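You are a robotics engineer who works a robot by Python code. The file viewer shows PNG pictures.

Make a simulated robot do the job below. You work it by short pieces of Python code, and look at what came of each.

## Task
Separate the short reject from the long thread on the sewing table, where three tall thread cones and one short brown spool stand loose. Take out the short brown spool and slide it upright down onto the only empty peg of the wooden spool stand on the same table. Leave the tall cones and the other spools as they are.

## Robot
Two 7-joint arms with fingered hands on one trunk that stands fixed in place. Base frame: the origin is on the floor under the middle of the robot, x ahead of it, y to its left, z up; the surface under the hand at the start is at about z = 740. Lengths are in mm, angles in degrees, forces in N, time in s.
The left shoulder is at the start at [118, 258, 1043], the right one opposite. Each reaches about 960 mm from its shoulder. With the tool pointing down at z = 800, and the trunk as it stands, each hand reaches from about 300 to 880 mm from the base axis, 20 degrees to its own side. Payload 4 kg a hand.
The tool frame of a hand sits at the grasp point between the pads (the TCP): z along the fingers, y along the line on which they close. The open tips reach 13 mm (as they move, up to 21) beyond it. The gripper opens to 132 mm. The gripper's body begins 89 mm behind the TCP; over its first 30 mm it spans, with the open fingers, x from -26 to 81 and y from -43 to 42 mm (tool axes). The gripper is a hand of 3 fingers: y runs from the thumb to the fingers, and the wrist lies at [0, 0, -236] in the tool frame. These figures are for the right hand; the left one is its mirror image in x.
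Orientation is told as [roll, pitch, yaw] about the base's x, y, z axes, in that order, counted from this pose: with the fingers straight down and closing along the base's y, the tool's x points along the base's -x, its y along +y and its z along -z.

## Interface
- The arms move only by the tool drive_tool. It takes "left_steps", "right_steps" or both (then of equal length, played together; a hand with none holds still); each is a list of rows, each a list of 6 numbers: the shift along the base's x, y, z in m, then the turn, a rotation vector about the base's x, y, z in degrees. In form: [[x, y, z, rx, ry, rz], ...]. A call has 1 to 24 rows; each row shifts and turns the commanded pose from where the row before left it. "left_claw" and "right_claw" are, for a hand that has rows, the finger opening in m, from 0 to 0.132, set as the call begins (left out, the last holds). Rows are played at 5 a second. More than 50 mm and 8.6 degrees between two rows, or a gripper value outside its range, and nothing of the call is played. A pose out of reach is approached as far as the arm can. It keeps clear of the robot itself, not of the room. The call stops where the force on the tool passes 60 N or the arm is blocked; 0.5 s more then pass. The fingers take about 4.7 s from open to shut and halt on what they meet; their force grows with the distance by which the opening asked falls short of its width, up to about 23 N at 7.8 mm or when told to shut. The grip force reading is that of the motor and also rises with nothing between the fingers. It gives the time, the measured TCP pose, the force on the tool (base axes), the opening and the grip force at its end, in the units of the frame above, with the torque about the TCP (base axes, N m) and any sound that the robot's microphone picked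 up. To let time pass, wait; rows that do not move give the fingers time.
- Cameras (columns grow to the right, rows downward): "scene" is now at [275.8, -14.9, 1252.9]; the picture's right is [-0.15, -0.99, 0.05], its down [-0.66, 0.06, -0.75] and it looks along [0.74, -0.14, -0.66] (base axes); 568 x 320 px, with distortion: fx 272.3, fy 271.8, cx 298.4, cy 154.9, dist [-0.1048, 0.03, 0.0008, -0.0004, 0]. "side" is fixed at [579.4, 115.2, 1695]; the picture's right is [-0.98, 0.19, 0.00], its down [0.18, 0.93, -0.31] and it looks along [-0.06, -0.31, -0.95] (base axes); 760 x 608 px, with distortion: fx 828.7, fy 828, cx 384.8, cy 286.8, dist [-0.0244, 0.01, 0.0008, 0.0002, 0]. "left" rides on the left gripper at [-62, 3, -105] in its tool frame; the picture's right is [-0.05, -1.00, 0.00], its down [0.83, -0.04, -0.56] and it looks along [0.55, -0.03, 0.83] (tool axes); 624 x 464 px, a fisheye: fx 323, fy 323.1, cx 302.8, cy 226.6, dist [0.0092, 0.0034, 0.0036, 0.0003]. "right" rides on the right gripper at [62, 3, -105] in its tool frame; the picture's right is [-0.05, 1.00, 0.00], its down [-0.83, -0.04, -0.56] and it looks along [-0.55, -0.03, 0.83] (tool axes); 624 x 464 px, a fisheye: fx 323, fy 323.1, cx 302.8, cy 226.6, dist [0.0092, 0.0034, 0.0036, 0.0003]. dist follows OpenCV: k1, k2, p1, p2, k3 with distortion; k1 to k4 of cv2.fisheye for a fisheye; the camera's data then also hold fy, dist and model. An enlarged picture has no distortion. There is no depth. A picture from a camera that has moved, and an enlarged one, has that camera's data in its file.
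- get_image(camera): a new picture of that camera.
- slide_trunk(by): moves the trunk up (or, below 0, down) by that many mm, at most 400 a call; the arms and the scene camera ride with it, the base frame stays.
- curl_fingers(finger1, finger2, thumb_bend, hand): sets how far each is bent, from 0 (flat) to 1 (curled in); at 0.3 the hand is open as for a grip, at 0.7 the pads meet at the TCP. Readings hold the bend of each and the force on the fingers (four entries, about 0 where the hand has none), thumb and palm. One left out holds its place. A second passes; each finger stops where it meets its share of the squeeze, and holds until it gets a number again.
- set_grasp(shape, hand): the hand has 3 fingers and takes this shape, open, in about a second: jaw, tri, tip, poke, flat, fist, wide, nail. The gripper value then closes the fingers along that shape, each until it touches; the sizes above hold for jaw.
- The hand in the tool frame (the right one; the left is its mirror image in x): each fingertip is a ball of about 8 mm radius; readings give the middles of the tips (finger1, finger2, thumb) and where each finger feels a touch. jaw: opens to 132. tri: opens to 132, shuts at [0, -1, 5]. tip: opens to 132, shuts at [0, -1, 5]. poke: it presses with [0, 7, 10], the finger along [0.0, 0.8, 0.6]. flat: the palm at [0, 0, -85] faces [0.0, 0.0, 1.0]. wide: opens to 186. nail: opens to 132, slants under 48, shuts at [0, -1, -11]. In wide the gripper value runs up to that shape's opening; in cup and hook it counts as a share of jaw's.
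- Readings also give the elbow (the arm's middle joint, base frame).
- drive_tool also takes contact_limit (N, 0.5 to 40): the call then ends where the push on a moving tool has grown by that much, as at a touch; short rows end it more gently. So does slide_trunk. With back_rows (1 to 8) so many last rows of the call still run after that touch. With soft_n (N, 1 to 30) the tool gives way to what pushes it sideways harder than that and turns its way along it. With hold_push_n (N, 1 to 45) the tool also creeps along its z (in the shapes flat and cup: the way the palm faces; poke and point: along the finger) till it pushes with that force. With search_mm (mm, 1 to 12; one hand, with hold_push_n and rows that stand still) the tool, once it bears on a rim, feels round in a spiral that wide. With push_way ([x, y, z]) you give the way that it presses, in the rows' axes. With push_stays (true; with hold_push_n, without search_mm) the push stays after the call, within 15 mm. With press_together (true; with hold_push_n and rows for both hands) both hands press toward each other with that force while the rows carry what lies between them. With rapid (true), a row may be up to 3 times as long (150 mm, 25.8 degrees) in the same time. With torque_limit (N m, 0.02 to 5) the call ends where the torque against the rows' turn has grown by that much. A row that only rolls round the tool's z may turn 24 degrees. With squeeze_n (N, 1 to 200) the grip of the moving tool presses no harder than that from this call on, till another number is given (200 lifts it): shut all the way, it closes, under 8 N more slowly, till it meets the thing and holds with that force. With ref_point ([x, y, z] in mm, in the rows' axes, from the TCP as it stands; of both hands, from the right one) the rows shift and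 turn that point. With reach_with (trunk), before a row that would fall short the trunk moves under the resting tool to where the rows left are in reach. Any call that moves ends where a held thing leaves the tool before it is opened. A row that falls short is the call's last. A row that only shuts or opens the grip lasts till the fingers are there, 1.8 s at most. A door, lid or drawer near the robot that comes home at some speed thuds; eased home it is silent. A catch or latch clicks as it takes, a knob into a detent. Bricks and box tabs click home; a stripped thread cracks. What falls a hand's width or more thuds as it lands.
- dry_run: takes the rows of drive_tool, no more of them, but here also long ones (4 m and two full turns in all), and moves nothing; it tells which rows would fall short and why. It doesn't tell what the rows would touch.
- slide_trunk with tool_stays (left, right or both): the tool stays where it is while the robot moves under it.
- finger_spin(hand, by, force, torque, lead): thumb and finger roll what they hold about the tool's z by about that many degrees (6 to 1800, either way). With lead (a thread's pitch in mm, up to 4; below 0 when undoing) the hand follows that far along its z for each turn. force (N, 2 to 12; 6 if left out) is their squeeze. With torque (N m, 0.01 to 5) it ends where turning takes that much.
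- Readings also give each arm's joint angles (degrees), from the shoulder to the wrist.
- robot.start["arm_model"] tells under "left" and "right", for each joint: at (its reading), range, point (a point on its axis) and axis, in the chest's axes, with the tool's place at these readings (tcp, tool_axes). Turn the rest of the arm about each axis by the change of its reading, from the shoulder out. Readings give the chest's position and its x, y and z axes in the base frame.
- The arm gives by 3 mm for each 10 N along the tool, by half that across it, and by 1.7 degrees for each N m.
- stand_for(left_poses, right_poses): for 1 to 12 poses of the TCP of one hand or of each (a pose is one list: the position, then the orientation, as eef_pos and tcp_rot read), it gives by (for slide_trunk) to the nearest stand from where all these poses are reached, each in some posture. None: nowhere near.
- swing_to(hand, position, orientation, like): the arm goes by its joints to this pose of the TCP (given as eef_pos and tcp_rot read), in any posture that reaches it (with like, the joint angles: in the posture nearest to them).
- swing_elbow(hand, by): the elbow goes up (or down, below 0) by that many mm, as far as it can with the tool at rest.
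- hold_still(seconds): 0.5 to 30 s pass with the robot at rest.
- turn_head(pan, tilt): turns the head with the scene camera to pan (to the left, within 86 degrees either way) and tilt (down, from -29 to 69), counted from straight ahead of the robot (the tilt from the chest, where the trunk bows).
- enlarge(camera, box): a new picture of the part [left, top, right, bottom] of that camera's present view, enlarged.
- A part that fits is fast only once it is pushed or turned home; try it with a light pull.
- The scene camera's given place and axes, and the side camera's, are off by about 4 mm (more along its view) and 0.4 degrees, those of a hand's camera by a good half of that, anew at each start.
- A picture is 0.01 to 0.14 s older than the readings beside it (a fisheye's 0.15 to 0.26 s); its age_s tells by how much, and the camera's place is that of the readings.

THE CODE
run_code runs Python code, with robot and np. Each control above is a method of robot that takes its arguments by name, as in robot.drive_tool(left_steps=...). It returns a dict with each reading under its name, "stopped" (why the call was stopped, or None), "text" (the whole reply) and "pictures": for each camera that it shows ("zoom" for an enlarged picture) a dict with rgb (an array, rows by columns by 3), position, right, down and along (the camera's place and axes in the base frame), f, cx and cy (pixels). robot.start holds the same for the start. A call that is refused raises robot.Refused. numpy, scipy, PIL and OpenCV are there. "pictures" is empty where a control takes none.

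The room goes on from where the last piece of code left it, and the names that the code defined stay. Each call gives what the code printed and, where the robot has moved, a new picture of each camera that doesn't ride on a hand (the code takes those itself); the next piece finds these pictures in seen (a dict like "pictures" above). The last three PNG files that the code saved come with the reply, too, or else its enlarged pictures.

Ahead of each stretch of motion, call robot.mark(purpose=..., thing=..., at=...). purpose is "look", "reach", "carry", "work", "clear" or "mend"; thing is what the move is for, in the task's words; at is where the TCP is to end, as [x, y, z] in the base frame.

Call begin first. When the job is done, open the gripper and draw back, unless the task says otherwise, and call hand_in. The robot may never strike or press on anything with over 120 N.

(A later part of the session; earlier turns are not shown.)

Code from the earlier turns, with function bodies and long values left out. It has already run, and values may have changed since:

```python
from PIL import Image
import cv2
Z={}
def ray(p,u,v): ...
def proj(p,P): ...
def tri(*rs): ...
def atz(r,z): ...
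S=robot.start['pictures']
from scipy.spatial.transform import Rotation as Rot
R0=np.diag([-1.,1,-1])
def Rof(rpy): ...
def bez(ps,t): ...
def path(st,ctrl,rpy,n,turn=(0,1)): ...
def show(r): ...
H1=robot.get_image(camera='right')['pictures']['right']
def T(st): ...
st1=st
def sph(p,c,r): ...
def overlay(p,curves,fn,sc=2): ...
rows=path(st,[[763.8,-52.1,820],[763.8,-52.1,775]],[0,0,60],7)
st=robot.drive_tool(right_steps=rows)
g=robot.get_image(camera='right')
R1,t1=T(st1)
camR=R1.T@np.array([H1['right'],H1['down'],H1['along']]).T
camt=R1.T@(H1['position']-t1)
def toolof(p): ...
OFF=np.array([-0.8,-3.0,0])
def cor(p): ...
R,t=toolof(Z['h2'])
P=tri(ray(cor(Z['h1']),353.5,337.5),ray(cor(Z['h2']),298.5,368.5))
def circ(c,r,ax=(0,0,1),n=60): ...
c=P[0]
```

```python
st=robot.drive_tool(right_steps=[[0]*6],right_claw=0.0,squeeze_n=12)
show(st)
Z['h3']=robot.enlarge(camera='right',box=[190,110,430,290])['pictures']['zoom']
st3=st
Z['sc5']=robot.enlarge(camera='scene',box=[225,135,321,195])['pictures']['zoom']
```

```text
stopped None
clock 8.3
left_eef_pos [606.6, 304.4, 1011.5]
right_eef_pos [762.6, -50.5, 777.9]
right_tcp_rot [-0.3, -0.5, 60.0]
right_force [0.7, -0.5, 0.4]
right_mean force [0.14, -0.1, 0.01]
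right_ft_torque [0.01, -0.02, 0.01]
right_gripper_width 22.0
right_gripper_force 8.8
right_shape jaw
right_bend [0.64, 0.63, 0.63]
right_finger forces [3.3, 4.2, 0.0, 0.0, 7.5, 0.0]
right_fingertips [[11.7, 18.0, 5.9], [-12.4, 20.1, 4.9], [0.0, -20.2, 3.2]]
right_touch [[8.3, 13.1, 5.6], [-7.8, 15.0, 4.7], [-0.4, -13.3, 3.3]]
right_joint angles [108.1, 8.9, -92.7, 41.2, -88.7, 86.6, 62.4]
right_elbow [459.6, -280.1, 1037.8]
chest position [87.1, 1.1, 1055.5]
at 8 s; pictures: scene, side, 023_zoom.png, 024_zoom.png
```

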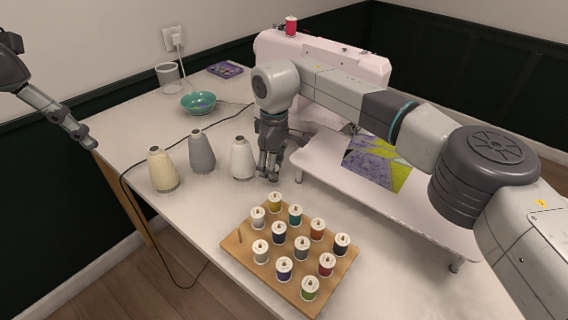

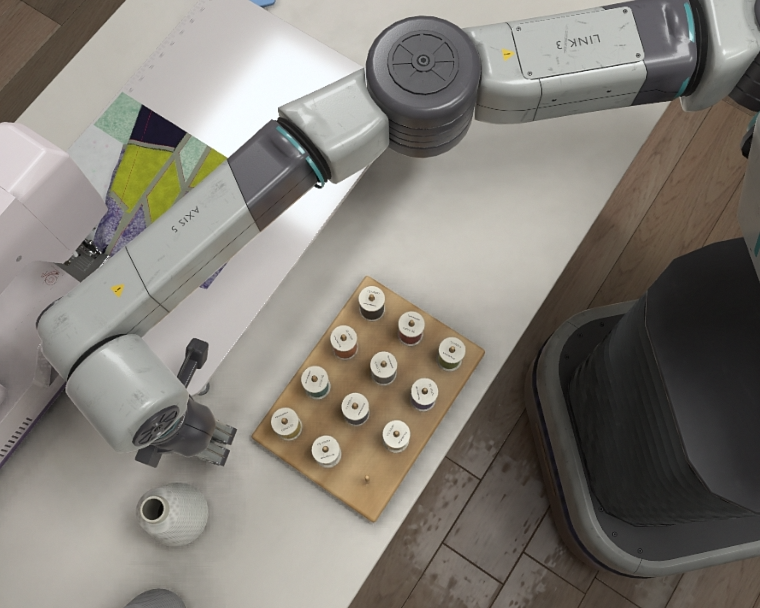

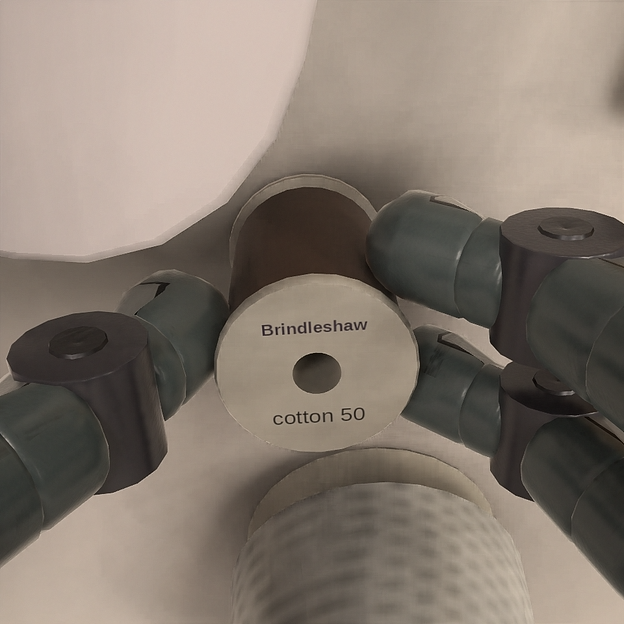

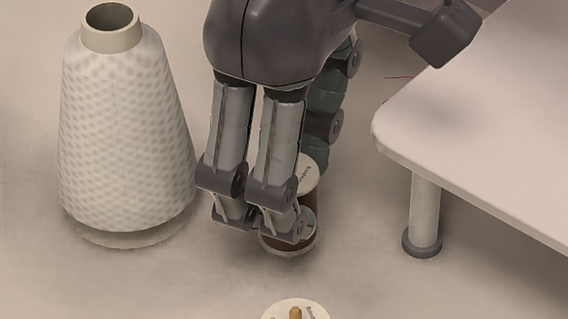

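```python
robot.mark(purpose='carry',thing='short brown spool onto the empty peg',at=[579,30,792])
rows=path(st,[[762.6,-50.5,890],[758,-48,925],[680,-10,905],[586,28,880]],[0,0,0],18,turn=(.33,1))
print(np.round(np.array(st['right_eef_pos'])+np.cumsum(np.array(rows)[:,:3],0)*1000),np.abs(rows).max(0))
st=robot.drive_tool(right_steps=rows)
show(st)
st4=st
Z['h4']=robot.enlarge(camera='right',box=[190,80,430,290])['pictures']['zoom']
g=robot.get_image(camera='scene')['pictures']['scene'];u,v=proj(g,[582,30,835])[0]
Z['sc6']=robot.enlarge(camera='scene',box=[int(u-60),int(v-36),int(u+60),int(v+36)])['pictures']['zoom']
g=robot.get_image(camera='left')['pictures']['left'];u,v=proj(g,[582,30,835])[0];print(u,v)
Z['l1']=robot.enlarge(camera='left',box=[int(u-55),int(v-55),int(u+55),int(v+55)])['pictures']['zoom']
```

```text
[[763. -50. 780.]
 [763. -50. 787.]
 [763. -50. 798.]
 [762. -50. 812.]
 [761. -50. 830.]
 [759. -49. 851.]
 [754. -46. 874.]
 [740. -40. 893.]
 [719. -30. 902.]
 [696. -19. 903.]
 [673.  -9. 900.]
 [652.   0. 896.]
 [633.   8. 892.]
 [617.  15. 888.]
 [604.  21. 885.]
 [594.  25. 882.]
 [588.  27. 881.]
 [586.  28. 880.]] [2.31806051e-02 1.05964528e-02 2.23218627e-02 1.32380582e-03
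 7.87018424e-02 7.73425736e+00]
stopped stopped in row 8 (right hand): the held thing left the tool; the commanded pose is now the measured one
clock 10.2
left_eef_pos [606.1, 304.4, 1011.9]
right_eef_pos [741.2, -42.2, 889.4]
right_tcp_rot [-0.2, -0.3, 56.5]
right_force [-0.3, -0.5, 0.6]
right_ft_torque [0.05, -0.03, 0.0]
right_gripper_width 7.6
right_gripper_force 0.0
right_shape jaw
right_bend [0.69, 0.68, 0.67]
right_finger forces [0.0, 0.0, 0.0, 0.0, 0.1, 0.0]
right_fingertips [[11.4, 10.3, 4.5], [-12.3, 10.6, 4.7], [-0.2, -11.6, 3.1]]
right_joint angles [116.5, 10.8, -89.7, 46.8, -86.1, 95.5, 69.7]
right_elbow [453.5, -290.9, 1088.3]
chest position [86.3, 0.8, 1055.6]
545.8279831610139 161.2762856814172
at 10 s; pictures: scene, side, 027_zoom.png, 029_zoom.png, 031_zoom.png
```

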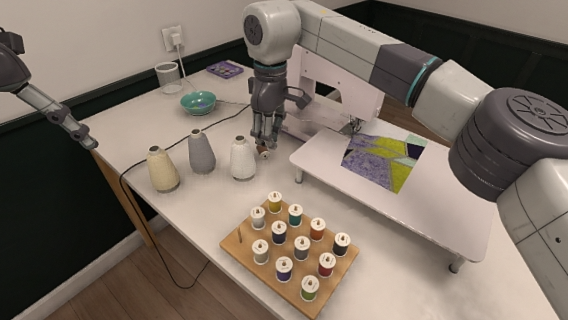

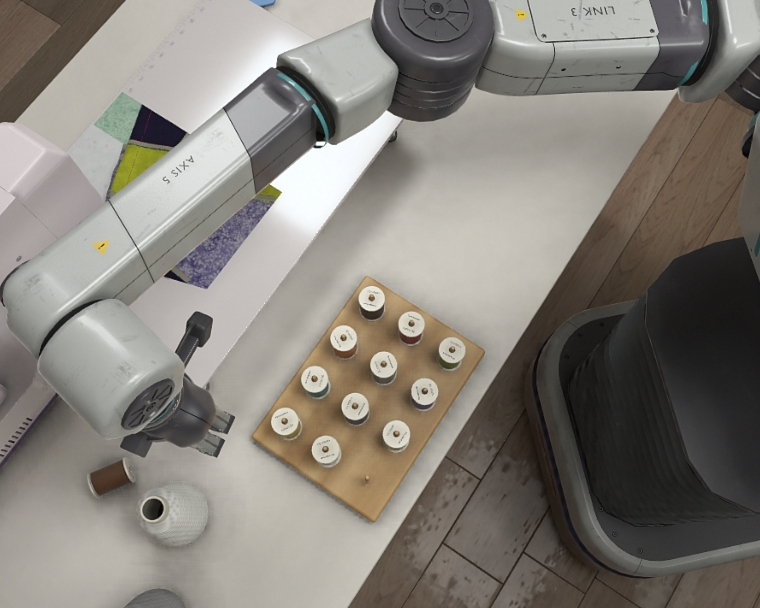

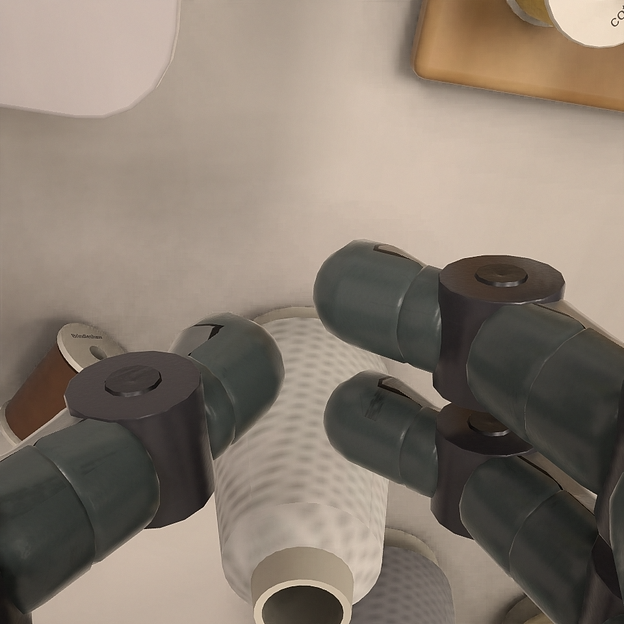

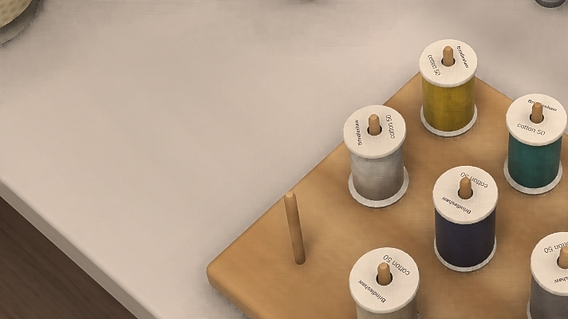

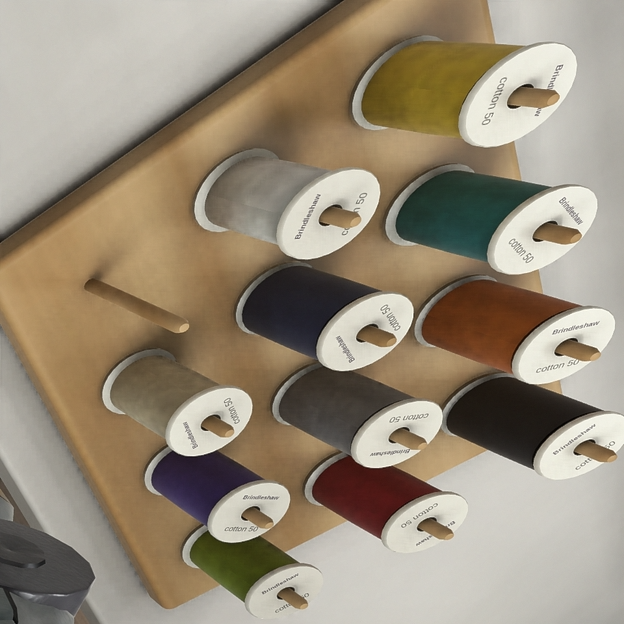

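```python
print(st['text'])
Z['sd4']=robot.enlarge(camera='side',box=[50,420,180,540])['pictures']['zoom']
Z['sc7']=robot.enlarge(camera='scene',box=[215,115,325,185])['pictures']['zoom']
H2=robot.get_image(camera='right')['pictures']['right']
Image.fromarray(Z['sd4']['rgb']).save('a.png');overlay(Z['sc7'],[],'b.png');overlay(H2,[],'c.png')
```

```text
clock: 10.2
left_eef_pos: [606.1, 304.4, 1011.9]
left_tcp_rot: [-0.1, 0.1, 0.0]
left_force: [-0.2, -0.7, -0.1]
left_ft_torque: [0.0, -0.05, -0.06]
left_gripper_width: 131.8
left_gripper_force: 0.0
left_shape: jaw
left_bend: [0.3, 0.3, 0.3]
left_finger forces: [0.0, 0.0, 0.0, 0.0, 0.1, 0.0]
left_fingertips: [[-12.1, 73.7, 4.9], [11.3, 74.6, 5.1], [-0.1, -75.5, 4.0]]
left_joint angles: [117.3, 55.6, -68.4, 106.8, 103.5, -115.3, 145.1]
left_elbow: [332.3, 523.5, 1087.8]
right_eef_pos: [741.2, -42.2, 889.4]
right_tcp_rot: [-0.2, -0.3, 56.5]
right_force: [-0.3, -0.5, 0.6]
right_ft_torque: [0.05, -0.03, 0.0]
right_gripper_width: 7.6
right_gripper_force: 0.0
right_shape: jaw
right_bend: [0.69, 0.68, 0.67]
right_finger forces: [0.0, 0.0, 0.0, 0.0, 0.1, 0.0]
right_fingertips: [[11.4, 10.3, 4.5], [-12.3, 10.6, 4.7], [-0.2, -11.6, 3.1]]
right_joint angles: [116.5, 10.8, -89.7, 46.8, -86.1, 95.5, 69.7]
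right_elbow: [453.5, -290.9, 1088.3]
right joints allow a turn about the tool's z of: [100.0, -240.0]
trunk travel left (down, up): [-100.0, 362.0]
chest position: [86.3, 0.8, 1055.6]
chest axes: [[0.943, -0.0004, -0.3327], [0.0, 1.0, -0.0012], [0.3327, 0.0011, 0.943]]
head pan, tilt: [-8.9, 21.9]
stopped in row 8 (right hand): the held thing left the tool; the commanded pose is now the measured one
at 10 s; pictures: a.png, b.png, c.png
```

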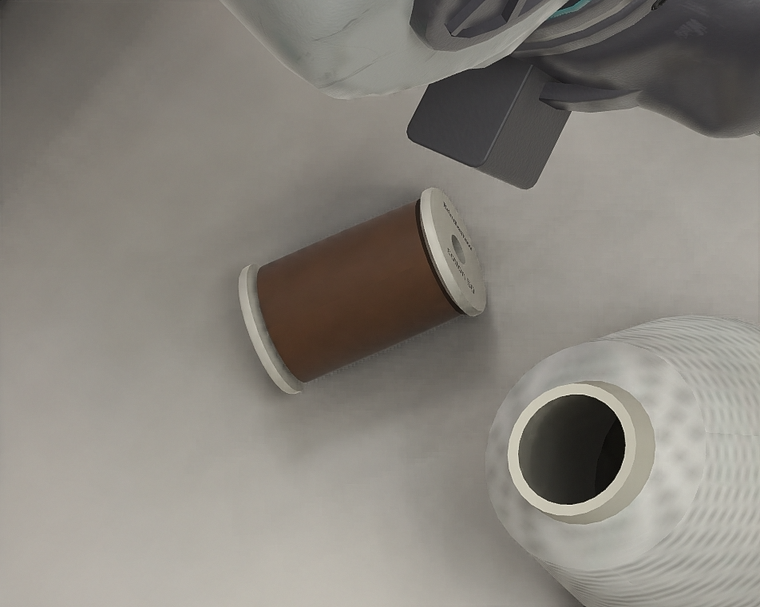

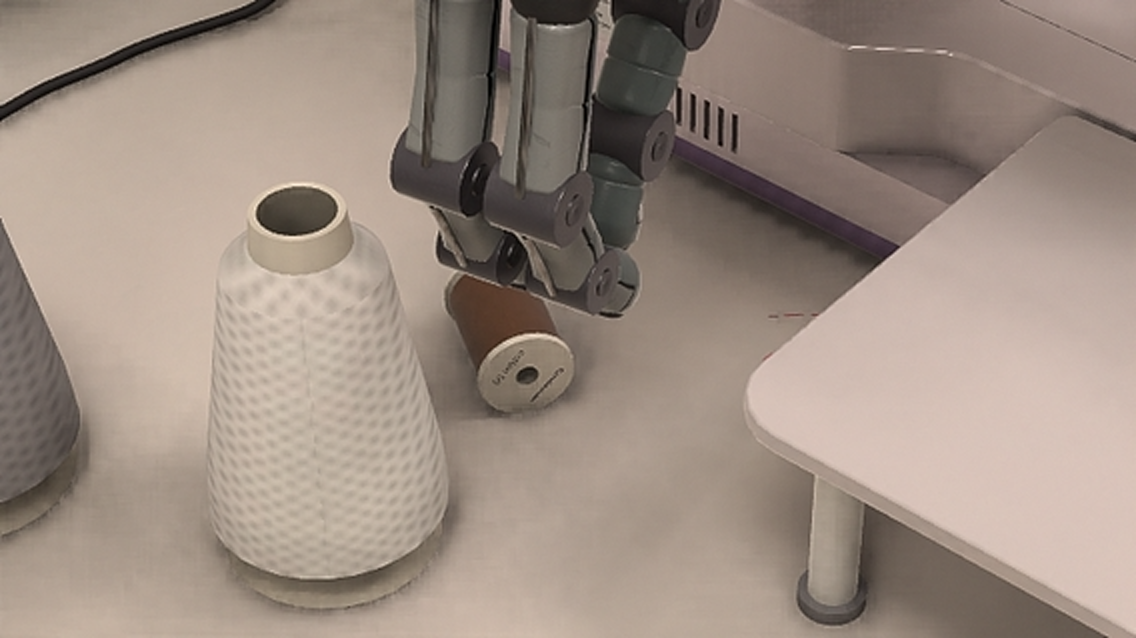

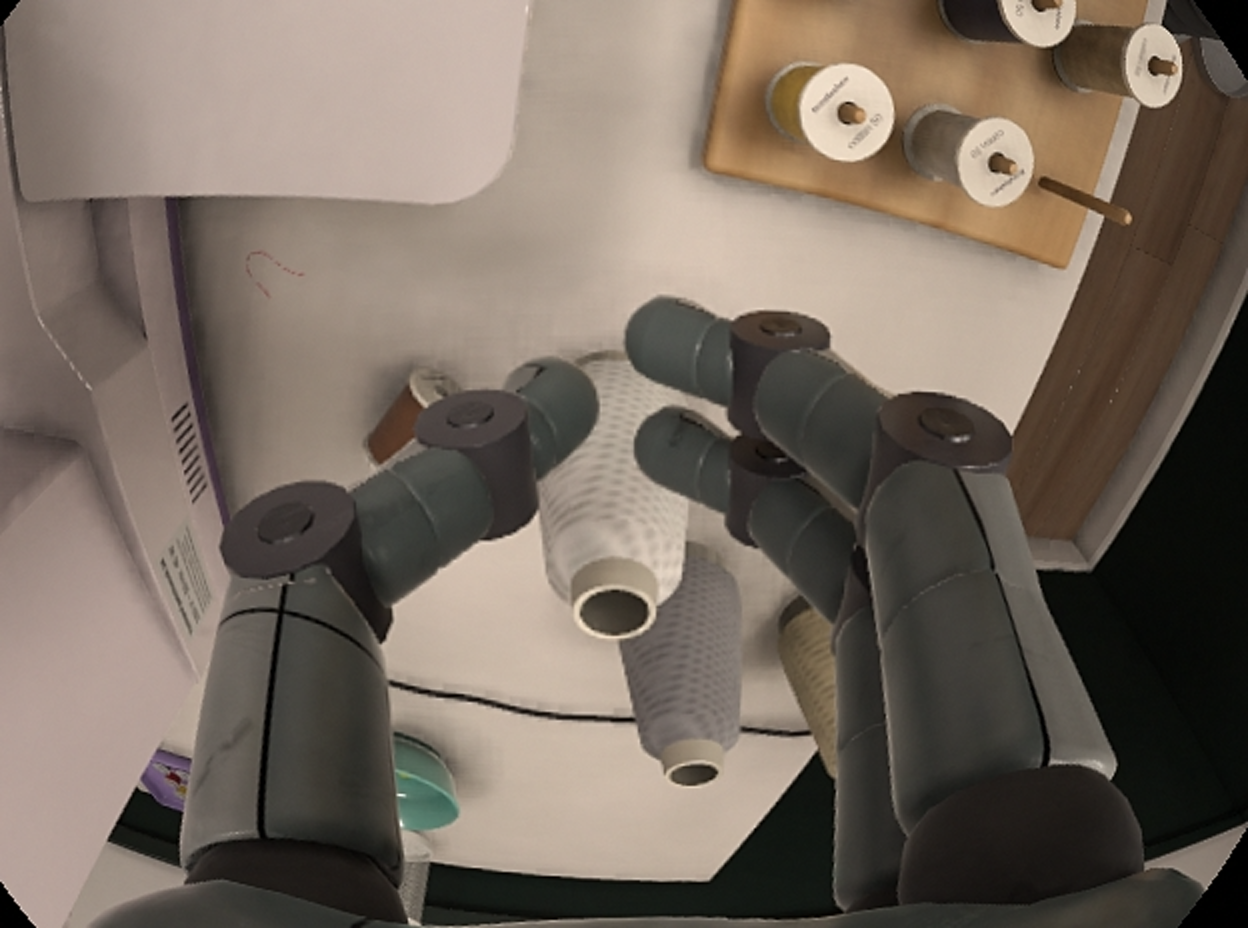

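```python
Z['sd5']=robot.enlarge(camera='side',box=[50,420,180,540])['pictures']['zoom']
print('diff',np.abs(cv2.GaussianBlur(Z['sd5']['rgb'],(0,0),2).astype(int)-cv2.GaussianBlur(Z['sd4']['rgb'],(0,0),2)).max())
print('top',tri(ray(Z['sd4'],459,249),ray(Z['sc7'],526.5/2,374.5/2)),tri(ray(Z['sd4'],459,249),ray(Z['sc7'],526.5/2,374.5/2),ray(cor(Z['h4']),98,354)),atz(ray(cor(Z['h4']),98,354),756))
print('top',atz(ray(Z['sd4'],459,249),754),'bottom',atz(ray(Z['sd4'],270,330),754))
h=cor(H2)
for n,uv,z in [('base',(178,200),745),('base',(200,400),745),('base',(228,520),745),('ext',(20,195),819),('ext',(430,203),819),('ext',(512,160),819),('cone',(614,610),860),('cone2',(692,772),860)]:
    print(n,atz(ray(h,uv[0]/2,uv[1]/2),z))
for n,uv,z in [('base far',(96,390),741),('base near',(244,460),741),('pillar foot',(220,376),819),('pillar foot far',(97,335),819),('pillar top',(237,168),1030),('pillar top far',(105,140),1030),('head',(403,218),1030),('red spool',(201,142),1040)]:
    print(n,atz(ray(Z['sc4'],uv[0]/2,uv[1]/2),z))
for n,uv,z in [('cone3',(155,149),860),('cone2',(196,132),860),('bowl',(198,102),780)]: print(n,atz(ray(S['scene'],*uv),z))
```

```text
diff 2
top (array([839.4, -31.8, 755.7]), [1.2, 1.2]) (array([838.6, -31.8, 755.7]), [1.5, 1.1, 1.3]) [836.9 -32.  756. ]
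top [840.1 -33.3 754. ] bottom [882.9 -23.7 754. ]
base [ 874.  -175.4  745. ]
base [ 947.4 -105.9  745. ]
base [1002.4  -50.2  745. ]
ext [ 872.3 -205.3  819. ]
ext [764.1 -94.4 819. ]
ext [739.1 -89.2 819. ]
cone [789.8  24.8 860. ]
cone2 [825.1 130.1 860. ]
base far [1048.6   -6.4  741. ]
base near [ 906.9 -155.6  741. ]
pillar foot [ 947.6 -132.4  819. ]
pillar foot far [1036.6  -11.5  819. ]
pillar top [ 931.5 -134.1 1030. ]
pillar top far [1000.7  -28.9 1030. ]
head [ 825.6 -242.2 1030. ]
red spool [ 964.7 -108.1 1040. ]
cone3 [766.1 213.9 860. ]
cone2 [822.3 131.2 860. ]
bowl [1105.   177.7  780. ]
at 10 s; pictures: 036_zoom.png
```

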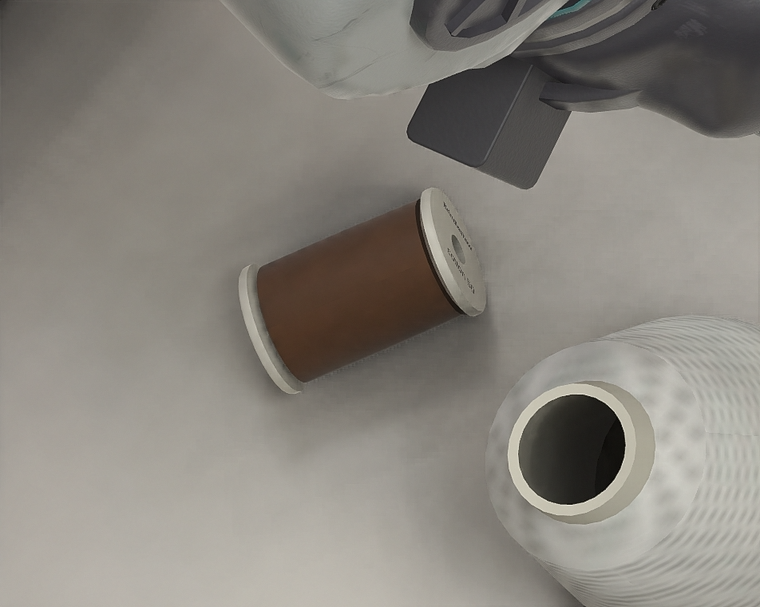

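```python
def intool(p,u,v,x):
    R,t=toolof(p);o,d=ray(cor(p),u,v);o=R.T@(o-t);d=R.T@d
    return (o+d*(x-o[0])/d[0]).round(1)
for nm,p,L in [('56',H1,[('f hub1',457,166,24),('f hub1 edge',435,167,23),('f hub2',531,221,26),('f hub2 edge',499,219,25),('t hub1',174,213,13),('t hub1 edge',202,215,12),('t hub2',94,275,15),('t hub2 edge',126,270,14)]),
               ('22',Z['h3'],[('f hub1',568,227,24),('f hub1 edge',504,228,23),('t hub1',78,341,13),('t hub1 edge',150,340,12)]),
               ('8',H2,[('f hub1',390,163,24),('f hub2',473,212,26),('t hub1',235,208,13),('t hub2',143,261,15)])]:
    for n,u,v,x in L: print(nm,n,intool(p,u,v,x))
Z['sc8']=robot.enlarge(camera='scene',box=[200,0,340,170])['pictures']['zoom']
Z['sd6']=robot.enlarge(camera='side',box=[20,280,280,500])['pictures']['zoom']
R,t=toolof(H2)
cs=[circ(t+R@np.array([0,0,z]),r,n=40) for z,r in[(-150,40),(-190,45),(-236,50)]]+[np.array([t+R@np.array(q) for q in[(62,3,-105),(81,3,-105),(-60,0,-170)]])]
overlay(Z['sc8'],cs,'a.png',2.5);overlay(Z['sd6'],cs,'b.png',1.5)
c0=np.array([793,27,0.])
overlay(Z['sc7'],[circ(c0+[0,0,z],r) for z,r in[(741,30),(752,34),(800,28),(842,19),(858,13)]],'c.png')
```

```text
56 f hub1 [ 24.   46.3 -21.1]
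56 f hub1 edge [ 23.   39.7 -19.6]
56 f hub2 [ 26.   50.2 -54.5]
56 f hub2 edge [ 25.   43.2 -51.7]
56 t hub1 [ 13.  -40.4 -22.3]
56 t hub1 edge [ 12.  -31.  -22.8]
56 t hub2 [ 15.  -52.  -53.6]
56 t hub2 edge [ 14.  -43.9 -50.4]
22 f hub1 [ 24.   32.8 -19.3]
22 f hub1 edge [ 23.   26.2 -16.3]
22 t hub1 [ 13.  -26.9 -21.3]
22 t hub1 edge [ 12.  -18.1 -20.2]
8 f hub1 [ 24.   25.8 -18.6]
8 f hub2 [ 26.   37.  -50.1]
8 t hub1 [ 13.  -20.5 -21.5]
8 t hub2 [ 15.  -39.4 -48.2]
at 10 s; pictures: a.png, b.png, c.png
```

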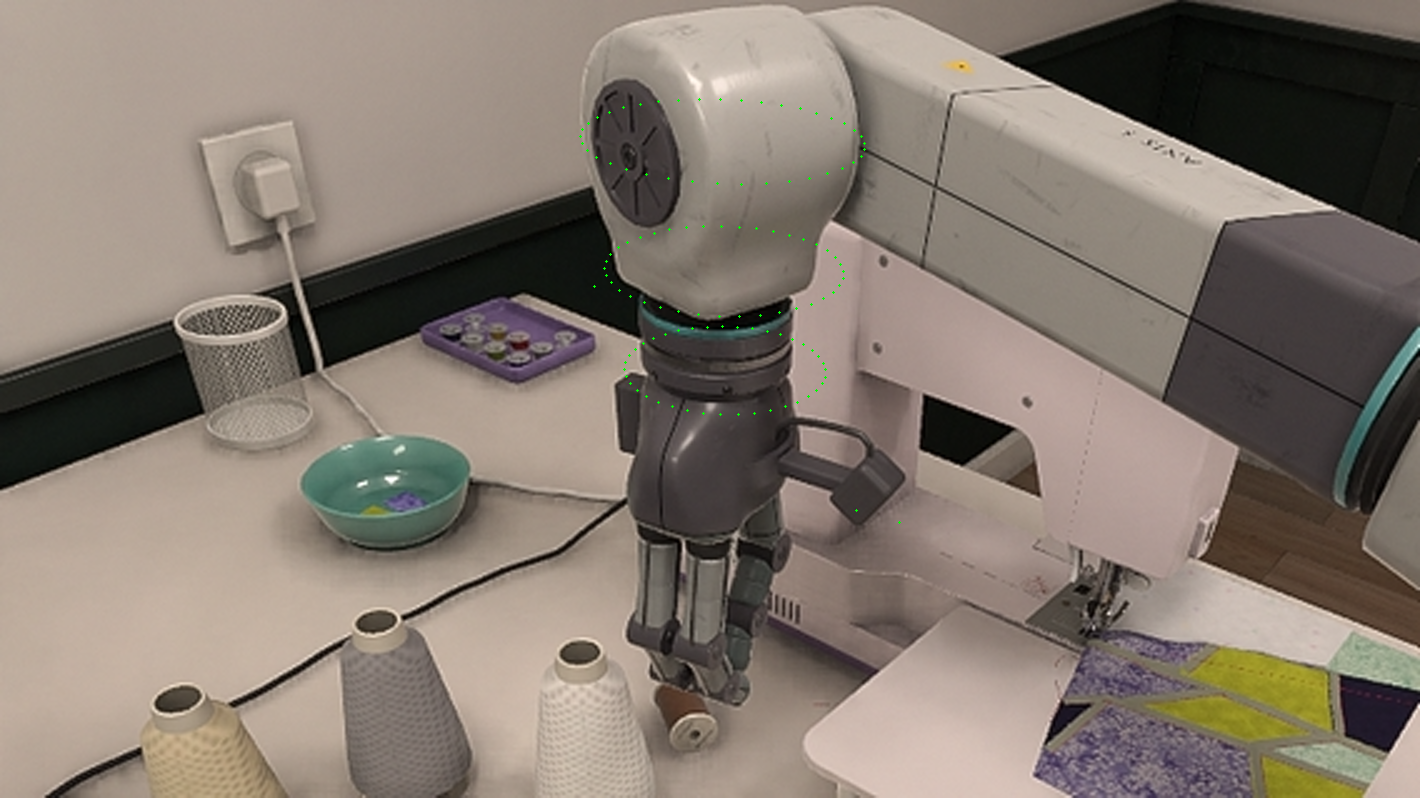

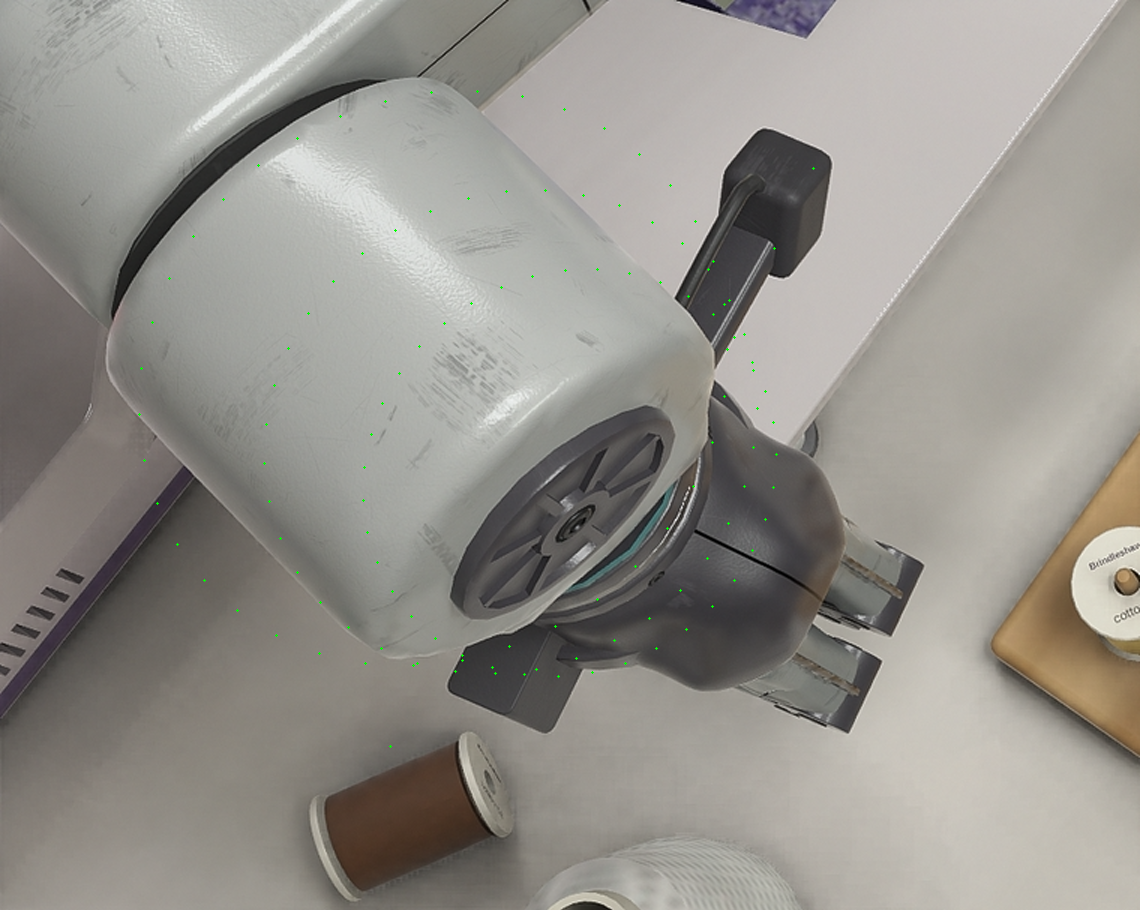

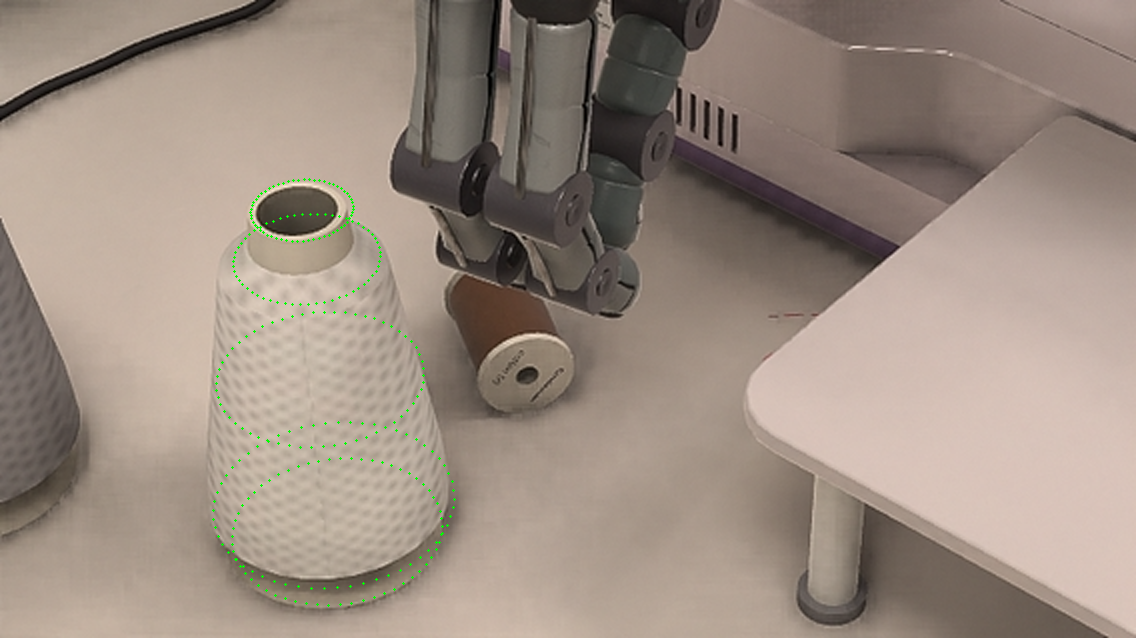

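```python
def handpts(w):
    yt=w/2+8;pts=[]
    def seg(a,b,r,n=6):
        for s in np.linspace(0,1,n): pts.append(np.r_[np.array(a)*(1-s)+np.array(b)*s,r])
    for x,sg,r in[(12,1,8),(-12,1,8),(0,-1,9)]:
        tip=(x,sg*(yt+(sg<0)),5);h1=np.array((x,sg*(.79*(yt-10.5)+24),-21));h2=np.array((x,sg*(.5*(yt-10.5)+39),-51));b=(x,sg*30,-95)
        seg(tip,h1,r);seg(h1,h2,r+1);seg(h2,b,r+2)
        seg(h1-[6,0,0],h1+[6,0,0],r+1,3);seg(h2-[7,0,0],h2+[7,0,0],r+2,3)
    for z in(-100,-115,-130):
        for x in(-15,15): seg((x,-31,z),(x,31,z),13)
    seg((25,3,-118),(60,3,-115),9);pts.append([69,3,-115,19]);pts.append([-42,0,-135,24])
    seg((0,0,-140),(0,0,-180),34,3);seg((0,0,-225),(0,0,-245),62,2)
    return np.array(pts,float)
PEG=np.array([579.,30.]);e1=np.array([38.6,-38.6]);e2=np.array([-39.2,-39.3])
def cyl(P,c,r,z0,z1):
    dr=np.linalg.norm(P[:,:2]-c,axis=1)-r;dz=np.maximum(z0-P[:,2],P[:,2]-z1)
    return np.hypot(np.maximum(dr,0),np.maximum(dz,0))+np.minimum(np.maximum(dr,dz),0)
EXT=np.array([[872,-205],[765,-93],[753,-88],[740,-90],[728,-103],[480,-360],[680,-560],[900,-330]],np.float32)
def clear(R,t,w):
    H=handpts(w);P=t+H[:,:3]@R.T;r=H[:,3];o={}
    o['cone']=min((cyl(P,np.array(c),np.interp(P[:,2],[741,752,842,846,860],[34,34,23,14,13]),741,860)-r).min() for c in[(790.5,25.5),(823,130),(764,212)])
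    dr=np.array([-cv2.pointPolygonTest(EXT,(float(a),float(b)),True) for a,b in P[:,:2]]);dz=np.maximum(810-P[:,2],P[:,2]-820)
    o['ext']=(np.hypot(np.maximum(dr,0),np.maximum(dz,0))-r).min()
    o['table']=(P[:,2]-r).min()-741
    o['spools']=min(min((cyl(P,PEG+i*e1+j*e2,15,755,801)-r).min(),(cyl(P,PEG+i*e1+j*e2,3,755,811)-r).min()) for i in range(3) for j in range(4) if i+j)
    return {k:round(float(v),1) for k,v in o.items()}
C=np.array([858.5,-28.3,756]);HD=12.6
def pickR(th,roll,flip):
    return (Rot.from_euler('z',HD,degrees=True)*Rot.from_euler('x',roll,degrees=True)*Rot.from_euler('y',-th,degrees=True)*Rot.from_euler('z',180*flip,degrees=True)).as_matrix()@R0
def placeR(th,head,flip):
    return (Rot.from_euler('z',head,degrees=True)*Rot.from_euler('y',-(90-th),degrees=True)*Rot.from_euler('z',180*(1-flip),degrees=True)).as_matrix()@R0
for flip in(0,1):
    for th in(15,25,30,35,45):
        for roll in(0,8,14):
            R=pickR(th,roll,flip);print(flip,th,roll,clear(R,C-R@[0,0,4.5],44))
for flip in(0,1):
    for th in(25,35,45):
        print(flip,th,[(hd,[clear(placeR(th,hd,flip),np.r_[PEG,778+dz]-placeR(th,hd,flip)@[0,0,4.5],38)['spools'] for dz in(0,15,30)]) for hd in(0,-30,-45,-60,-75)])
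```

```text
0 15 0 {'cone': -8.8, 'ext': 35.1, 'table': 3.4, 'spools': 86.5}
0 15 8 {'cone': -2.9, 'ext': 26.1, 'table': 1.2, 'spools': 89.4}
0 15 14 {'cone': 2.3, 'ext': 19.6, 'table': -2.0, 'spools': 92.0}
0 25 0 {'cone': -15.1, 'ext': 22.2, 'table': 1.5, 'spools': 64.7}
0 25 8 {'cone': -9.0, 'ext': 12.1, 'table': 1.2, 'spools': 67.6}
0 25 14 {'cone': -3.7, 'ext': 4.5, 'table': -1.9, 'spools': 70.1}
0 30 0 {'cone': -17.5, 'ext': 19.3, 'table': 0.6, 'spools': 55.1}
0 30 8 {'cone': -11.5, 'ext': 9.7, 'table': 1.3, 'spools': 57.9}
0 30 14 {'cone': -6.3, 'ext': 2.5, 'table': -1.9, 'spools': 60.3}
0 35 0 {'cone': -19.3, 'ext': 18.6, 'table': -0.3, 'spools': 47.1}
0 35 8 {'cone': -13.6, 'ext': 10.4, 'table': 1.3, 'spools': 49.7}
0 35 14 {'cone': -8.7, 'ext': 4.4, 'table': -1.9, 'spools': 52.0}
0 45 0 {'cone': -21.7, 'ext': 5.5, 'table': -1.8, 'spools': 37.9}
0 45 8 {'cone': -16.8, 'ext': -2.2, 'table': 1.3, 'spools': 39.7}
0 45 14 {'cone': -12.7, 'ext': -6.9, 'table': -1.8, 'spools': 41.1}
1 15 0 {'cone': 0.1, 'ext': 49.3, 'table': 3.4, 'spools': 113.4}
1 15 8 {'cone': 5.2, 'ext': 46.1, 'table': -0.7, 'spools': 116.5}
1 15 14 {'cone': 9.8, 'ext': 40.3, 'table': -3.7, 'spools': 119.1}
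1 25 0 {'cone': -7.7, 'ext': 36.0, 'table': 1.5, 'spools': 88.4}
1 25 8 {'cone': -2.3, 'ext': 27.5, 'table': -2.6, 'spools': 91.6}
1 25 14 {'cone': 2.6, 'ext': 21.3, 'table': -5.6, 'spools': 94.3}
1 30 0 {'cone': -11.2, 'ext': 27.2, 'table': 0.6, 'spools': 76.2}
1 30 8 {'cone': -5.6, 'ext': 18.0, 'table': -3.5, 'spools': 79.4}
1 30 14 {'cone': -0.6, 'ext': 12.0, 'table': -6.5, 'spools': 82.2}
1 35 0 {'cone': -14.2, 'ext': 19.9, 'table': -0.3, 'spools': 64.3}
1 35 8 {'cone': -8.5, 'ext': 10.0, 'table': -4.4, 'spools': 67.6}
1 35 14 {'cone': -3.6, 'ext': 3.1, 'table': -7.3, 'spools': 70.4}
1 45 0 {'cone': -19.0, 'ext': 5.5, 'table': -1.8, 'spools': 43.0}
1 45 8 {'cone': -13.5, 'ext': -2.2, 'table': -5.9, 'spools': 46.2}
1 45 14 {'cone': -8.8, 'ext': -6.9, 'table': -8.8, 'spools': 48.9}
0 25 [(0, [-22.2, -15.2, -7.5]), (-30, [-7.0, -3.9, -1.4]), (-45, [1.0, 4.1, 5.1]), (-60, [5.1, 5.3, 9.7]), (-75, [7.6, 7.9, 15.6])]
0 35 [(0, [-20.3, -15.7, -3.7]), (-30, [-7.1, -4.3, 0.1]), (-45, [-0.6, 4.1, 5.6]), (-60, [4.1, 4.6, 10.8]), (-75, [6.4, 6.5, 13.9])]
0 45 [(0, [-15.6, -11.7, -2.8]), (-30, [-7.4, -3.2, 1.4]), (-45, [-2.2, 4.1, 6.2]), (-60, [3.0, 3.9, 11.4]), (-75, [5.3, 5.3, 12.2])]
1 25 [(0, [-17.2, -11.3, 1.0]), (-30, [-7.3, -5.3, 3.4]), (-45, [1.5, 1.5, 5.2]), (-60, [5.2, 5.2, 6.7]), (-75, [9.9, 9.9, 11.1])]
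1 35 [(0, [-11.6, -8.3, 3.8]), (-30, [-8.1, -5.3, 5.7]), (-45, [0.5, 1.3, 5.2]), (-60, [5.2, 5.2, 6.7]), (-75, [9.9, 9.9, 11.1])]
1 45 [(0, [-8.1, -3.9, 7.7]), (-30, [-8.4, -3.3, 6.3]), (-45, [-1.9, 0.9, 5.2]), (-60, [5.2, 5.2, 6.7]), (-75, [10.0, 10.0, 11.1])]
at 10 s; pictures: none, as the robot has not moved
```

```python
from scipy.optimize import least_squares
def fk(q,hand='right',dz=0):
    m=robot.start['arm_model'][hand];Rm=np.eye(3);tm=np.zeros(3);J=[]
    Rc=np.array(st['chest axes']).T;tc=np.array(st['chest position'])+[0,0,dz]
    for i in range(7):
        p=np.array(m['point'][i]);a=np.array(m['axis'][i]);J.append(Rc@(Rm@p+tm)+tc)
        Ri=Rot.from_rotvec(a*np.radians(q[i]-m['at'][i])).as_matrix()
        tm=tm+Rm@(p-Ri@p);Rm=Rm@Ri
    return Rc@Rm@np.array(m['tool_axes']).T,Rc@(Rm@np.array(m['tcp'])+tm)+tc,np.array(J)
print(fk(st['right_joint angles'])[1],fk(st['right_joint angles'])[2].round())
def ik(R,t,q0,hand='right',dz=0,mg=2):
    rg=np.array(robot.start['arm_model'][hand]['range']);lo,hi=rg[:,0]+mg,rg[:,1]-mg
    q0=np.clip(q0,lo+.1,hi-.1)
    def f(q):
        a,b,_=fk(q,hand,dz);return np.r_[b-t,3*Rot.from_matrix(a@R.T).as_rotvec(degrees=True),.01*(q-q0)]
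    s=least_squares(f,q0,bounds=(lo,hi),max_nfev=60);return s.x,np.linalg.norm(s.fun[:6])
def rpy(R): return [float(x) for x in Rot.from_matrix(R@R0).as_euler('xyz',degrees=True)]
def pickR(th,roll,flip,sk=0):
    return (Rot.from_euler('z',HD,degrees=True)*Rot.from_euler('x',roll,degrees=True)*Rot.from_euler('z',sk,degrees=True)*Rot.from_euler('y',-th,degrees=True)*Rot.from_euler('z',180*flip,degrees=True)).as_matrix()@R0
hv=np.array([np.cos(np.radians(HD)),np.sin(np.radians(HD)),0])
q0=np.array(st['right_joint angles'])
for flip in(0,1):
    for th in(0,10,20):
        for sk in(0,-8):
            R=pickR(th,10,flip,sk);t=C+2*hv-R@[0,0,4.5]
            qq=q0.copy();qq[6]=110-180*flip
            q,e=ik(R,t,qq);print(flip,th,sk,clear(R,t,42),q.round(),round(e,1), robot.stand_for(right_poses=[[*map(float,t),*rpy(R)]])['text'][:100] if sk==0 else '')
for flip in(0,1):
  for hd in(0,-30,-45,-60):
    R=placeR(15,hd,flip);t=np.r_[PEG,790]
    best=min((ik(R,t,np.array([80,10,-90,70,a,90,b])) for a in(-90,0,-160) for b in(-90,90)),key=lambda x:x[1])
    print(flip,hd,best[0].round(),round(best[1],1),fk(best[0])[2][3].round(),robot.stand_for(right_poses=[[*map(float,t),*rpy(R)]])['text'][:100])
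```

```text
[736.00618911 -43.30264751 893.58565605] [[ 118. -184. 1044.]
 [ 118. -257. 1044.]
 [ 217. -276. 1057.]
 [ 455. -290. 1088.]
 [ 569. -245. 1103.]
 [ 733.  -44. 1130.]
 [ 734.  -44. 1075.]]
0 0 0 {'cone': 12.0, 'ext': 51.9, 'table': 0.3, 'spools': 127.1} [ 106.   -7. -145.    6.  -25.   73.   87.] 36.0 by: None
0 0 -8 {'cone': 15.8, 'ext': 57.5, 'table': 0.3, 'spools': 126.6} [ 106.   -7. -145.    6.  -25.   73.   95.] 36.0 
0 10 0 {'cone': 4.0, 'ext': 33.4, 'table': 0.3, 'spools': 103.5} [ 106.   -7. -145.    6.  -25.   70.   87.] 11.6 by: None
0 10 -8 {'cone': 7.2, 'ext': 42.2, 'table': 0.4, 'spools': 102.5} [ 106.   -8. -145.    6.  -26.   70.   95.] 11.9 
0 20 0 {'cone': -2.9, 'ext': 16.2, 'table': 0.3, 'spools': 80.7} [103.   5. -88.  27. -88.  64.  99.] 0.0 by: None
0 20 -8 {'cone': -1.4, 'ext': 28.7, 'table': 0.4, 'spools': 79.2} [103.   4. -89.  26. -89.  64. 109.] 0.0 
1 0 0 {'cone': 20.9, 'ext': 58.7, 'table': 1.5, 'spools': 155.7} [ 106.   -7. -145.    6.  -25.   73.  -93.] 36.0 by: None
1 0 -8 {'cone': 25.6, 'ext': 54.6, 'table': 1.2, 'spools': 155.1} [ 106.   -7. -145.    6.  -25.   73.  -85.] 36.0 
1 10 0 {'cone': 12.5, 'ext': 51.7, 'table': -0.6, 'spools': 131.3} [ 106.   -7. -145.    6.  -25.   70.  -93.] 11.6 by: None
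1 10 -8 {'cone': 17.3, 'ext': 48.4, 'table': -0.2, 'spools': 130.4} [ 106.   -8. -145.    6.  -26.   70.  -85.] 12.0 
1 20 0 {'cone': 4.6, 'ext': 35.2, 'table': -2.5, 'spools': 106.5} [103.   5. -88.  27. -88.  64. -81.] 0.0 by: None
1 20 -8 {'cone': 8.3, 'ext': 40.1, 'table': -2.2, 'spools': 105.0} [103.   4. -89.  26. -89.  64. -71.] 0.0 
0 0 [ 121.    1. -120.  116. -157.  100.   37.] 0.0 [ 454. -236. 1098.] by: 0.0
0 -30 [ 125.  -19. -124.   89. -124.  108.   49.] 0.0 [ 423. -121. 1113.] by: 100.0
0 -45 [ 32. -21. -52.  96.  97. 105. -28.] 0.0 [ 206. -113.  748.] by: 100.0
0 -60 [ 38. -21. -52.  90.  97. 113. -22.] 24.5 [ 235. -113.  758.] by: None
1 0 [ 121.    1. -120.  116. -157.  100. -143.] 0.0 [ 454. -236. 1098.] by: 0.0
1 -30 [ 125.  -19. -124.   89. -124.  108. -131.] 0.0 [ 423. -121. 1112.] by: 0.0
1 -45 [ 32. -21. -52.  96.  97. 105. 152.] 0.0 [ 206. -113.  748.] by: 100.0
1 -60 [ 38. -21. -52.  90.  97. 113. 158.] 24.5 [ 235. -113.  758.] by: None
at 10 s; pictures: scene, side
```

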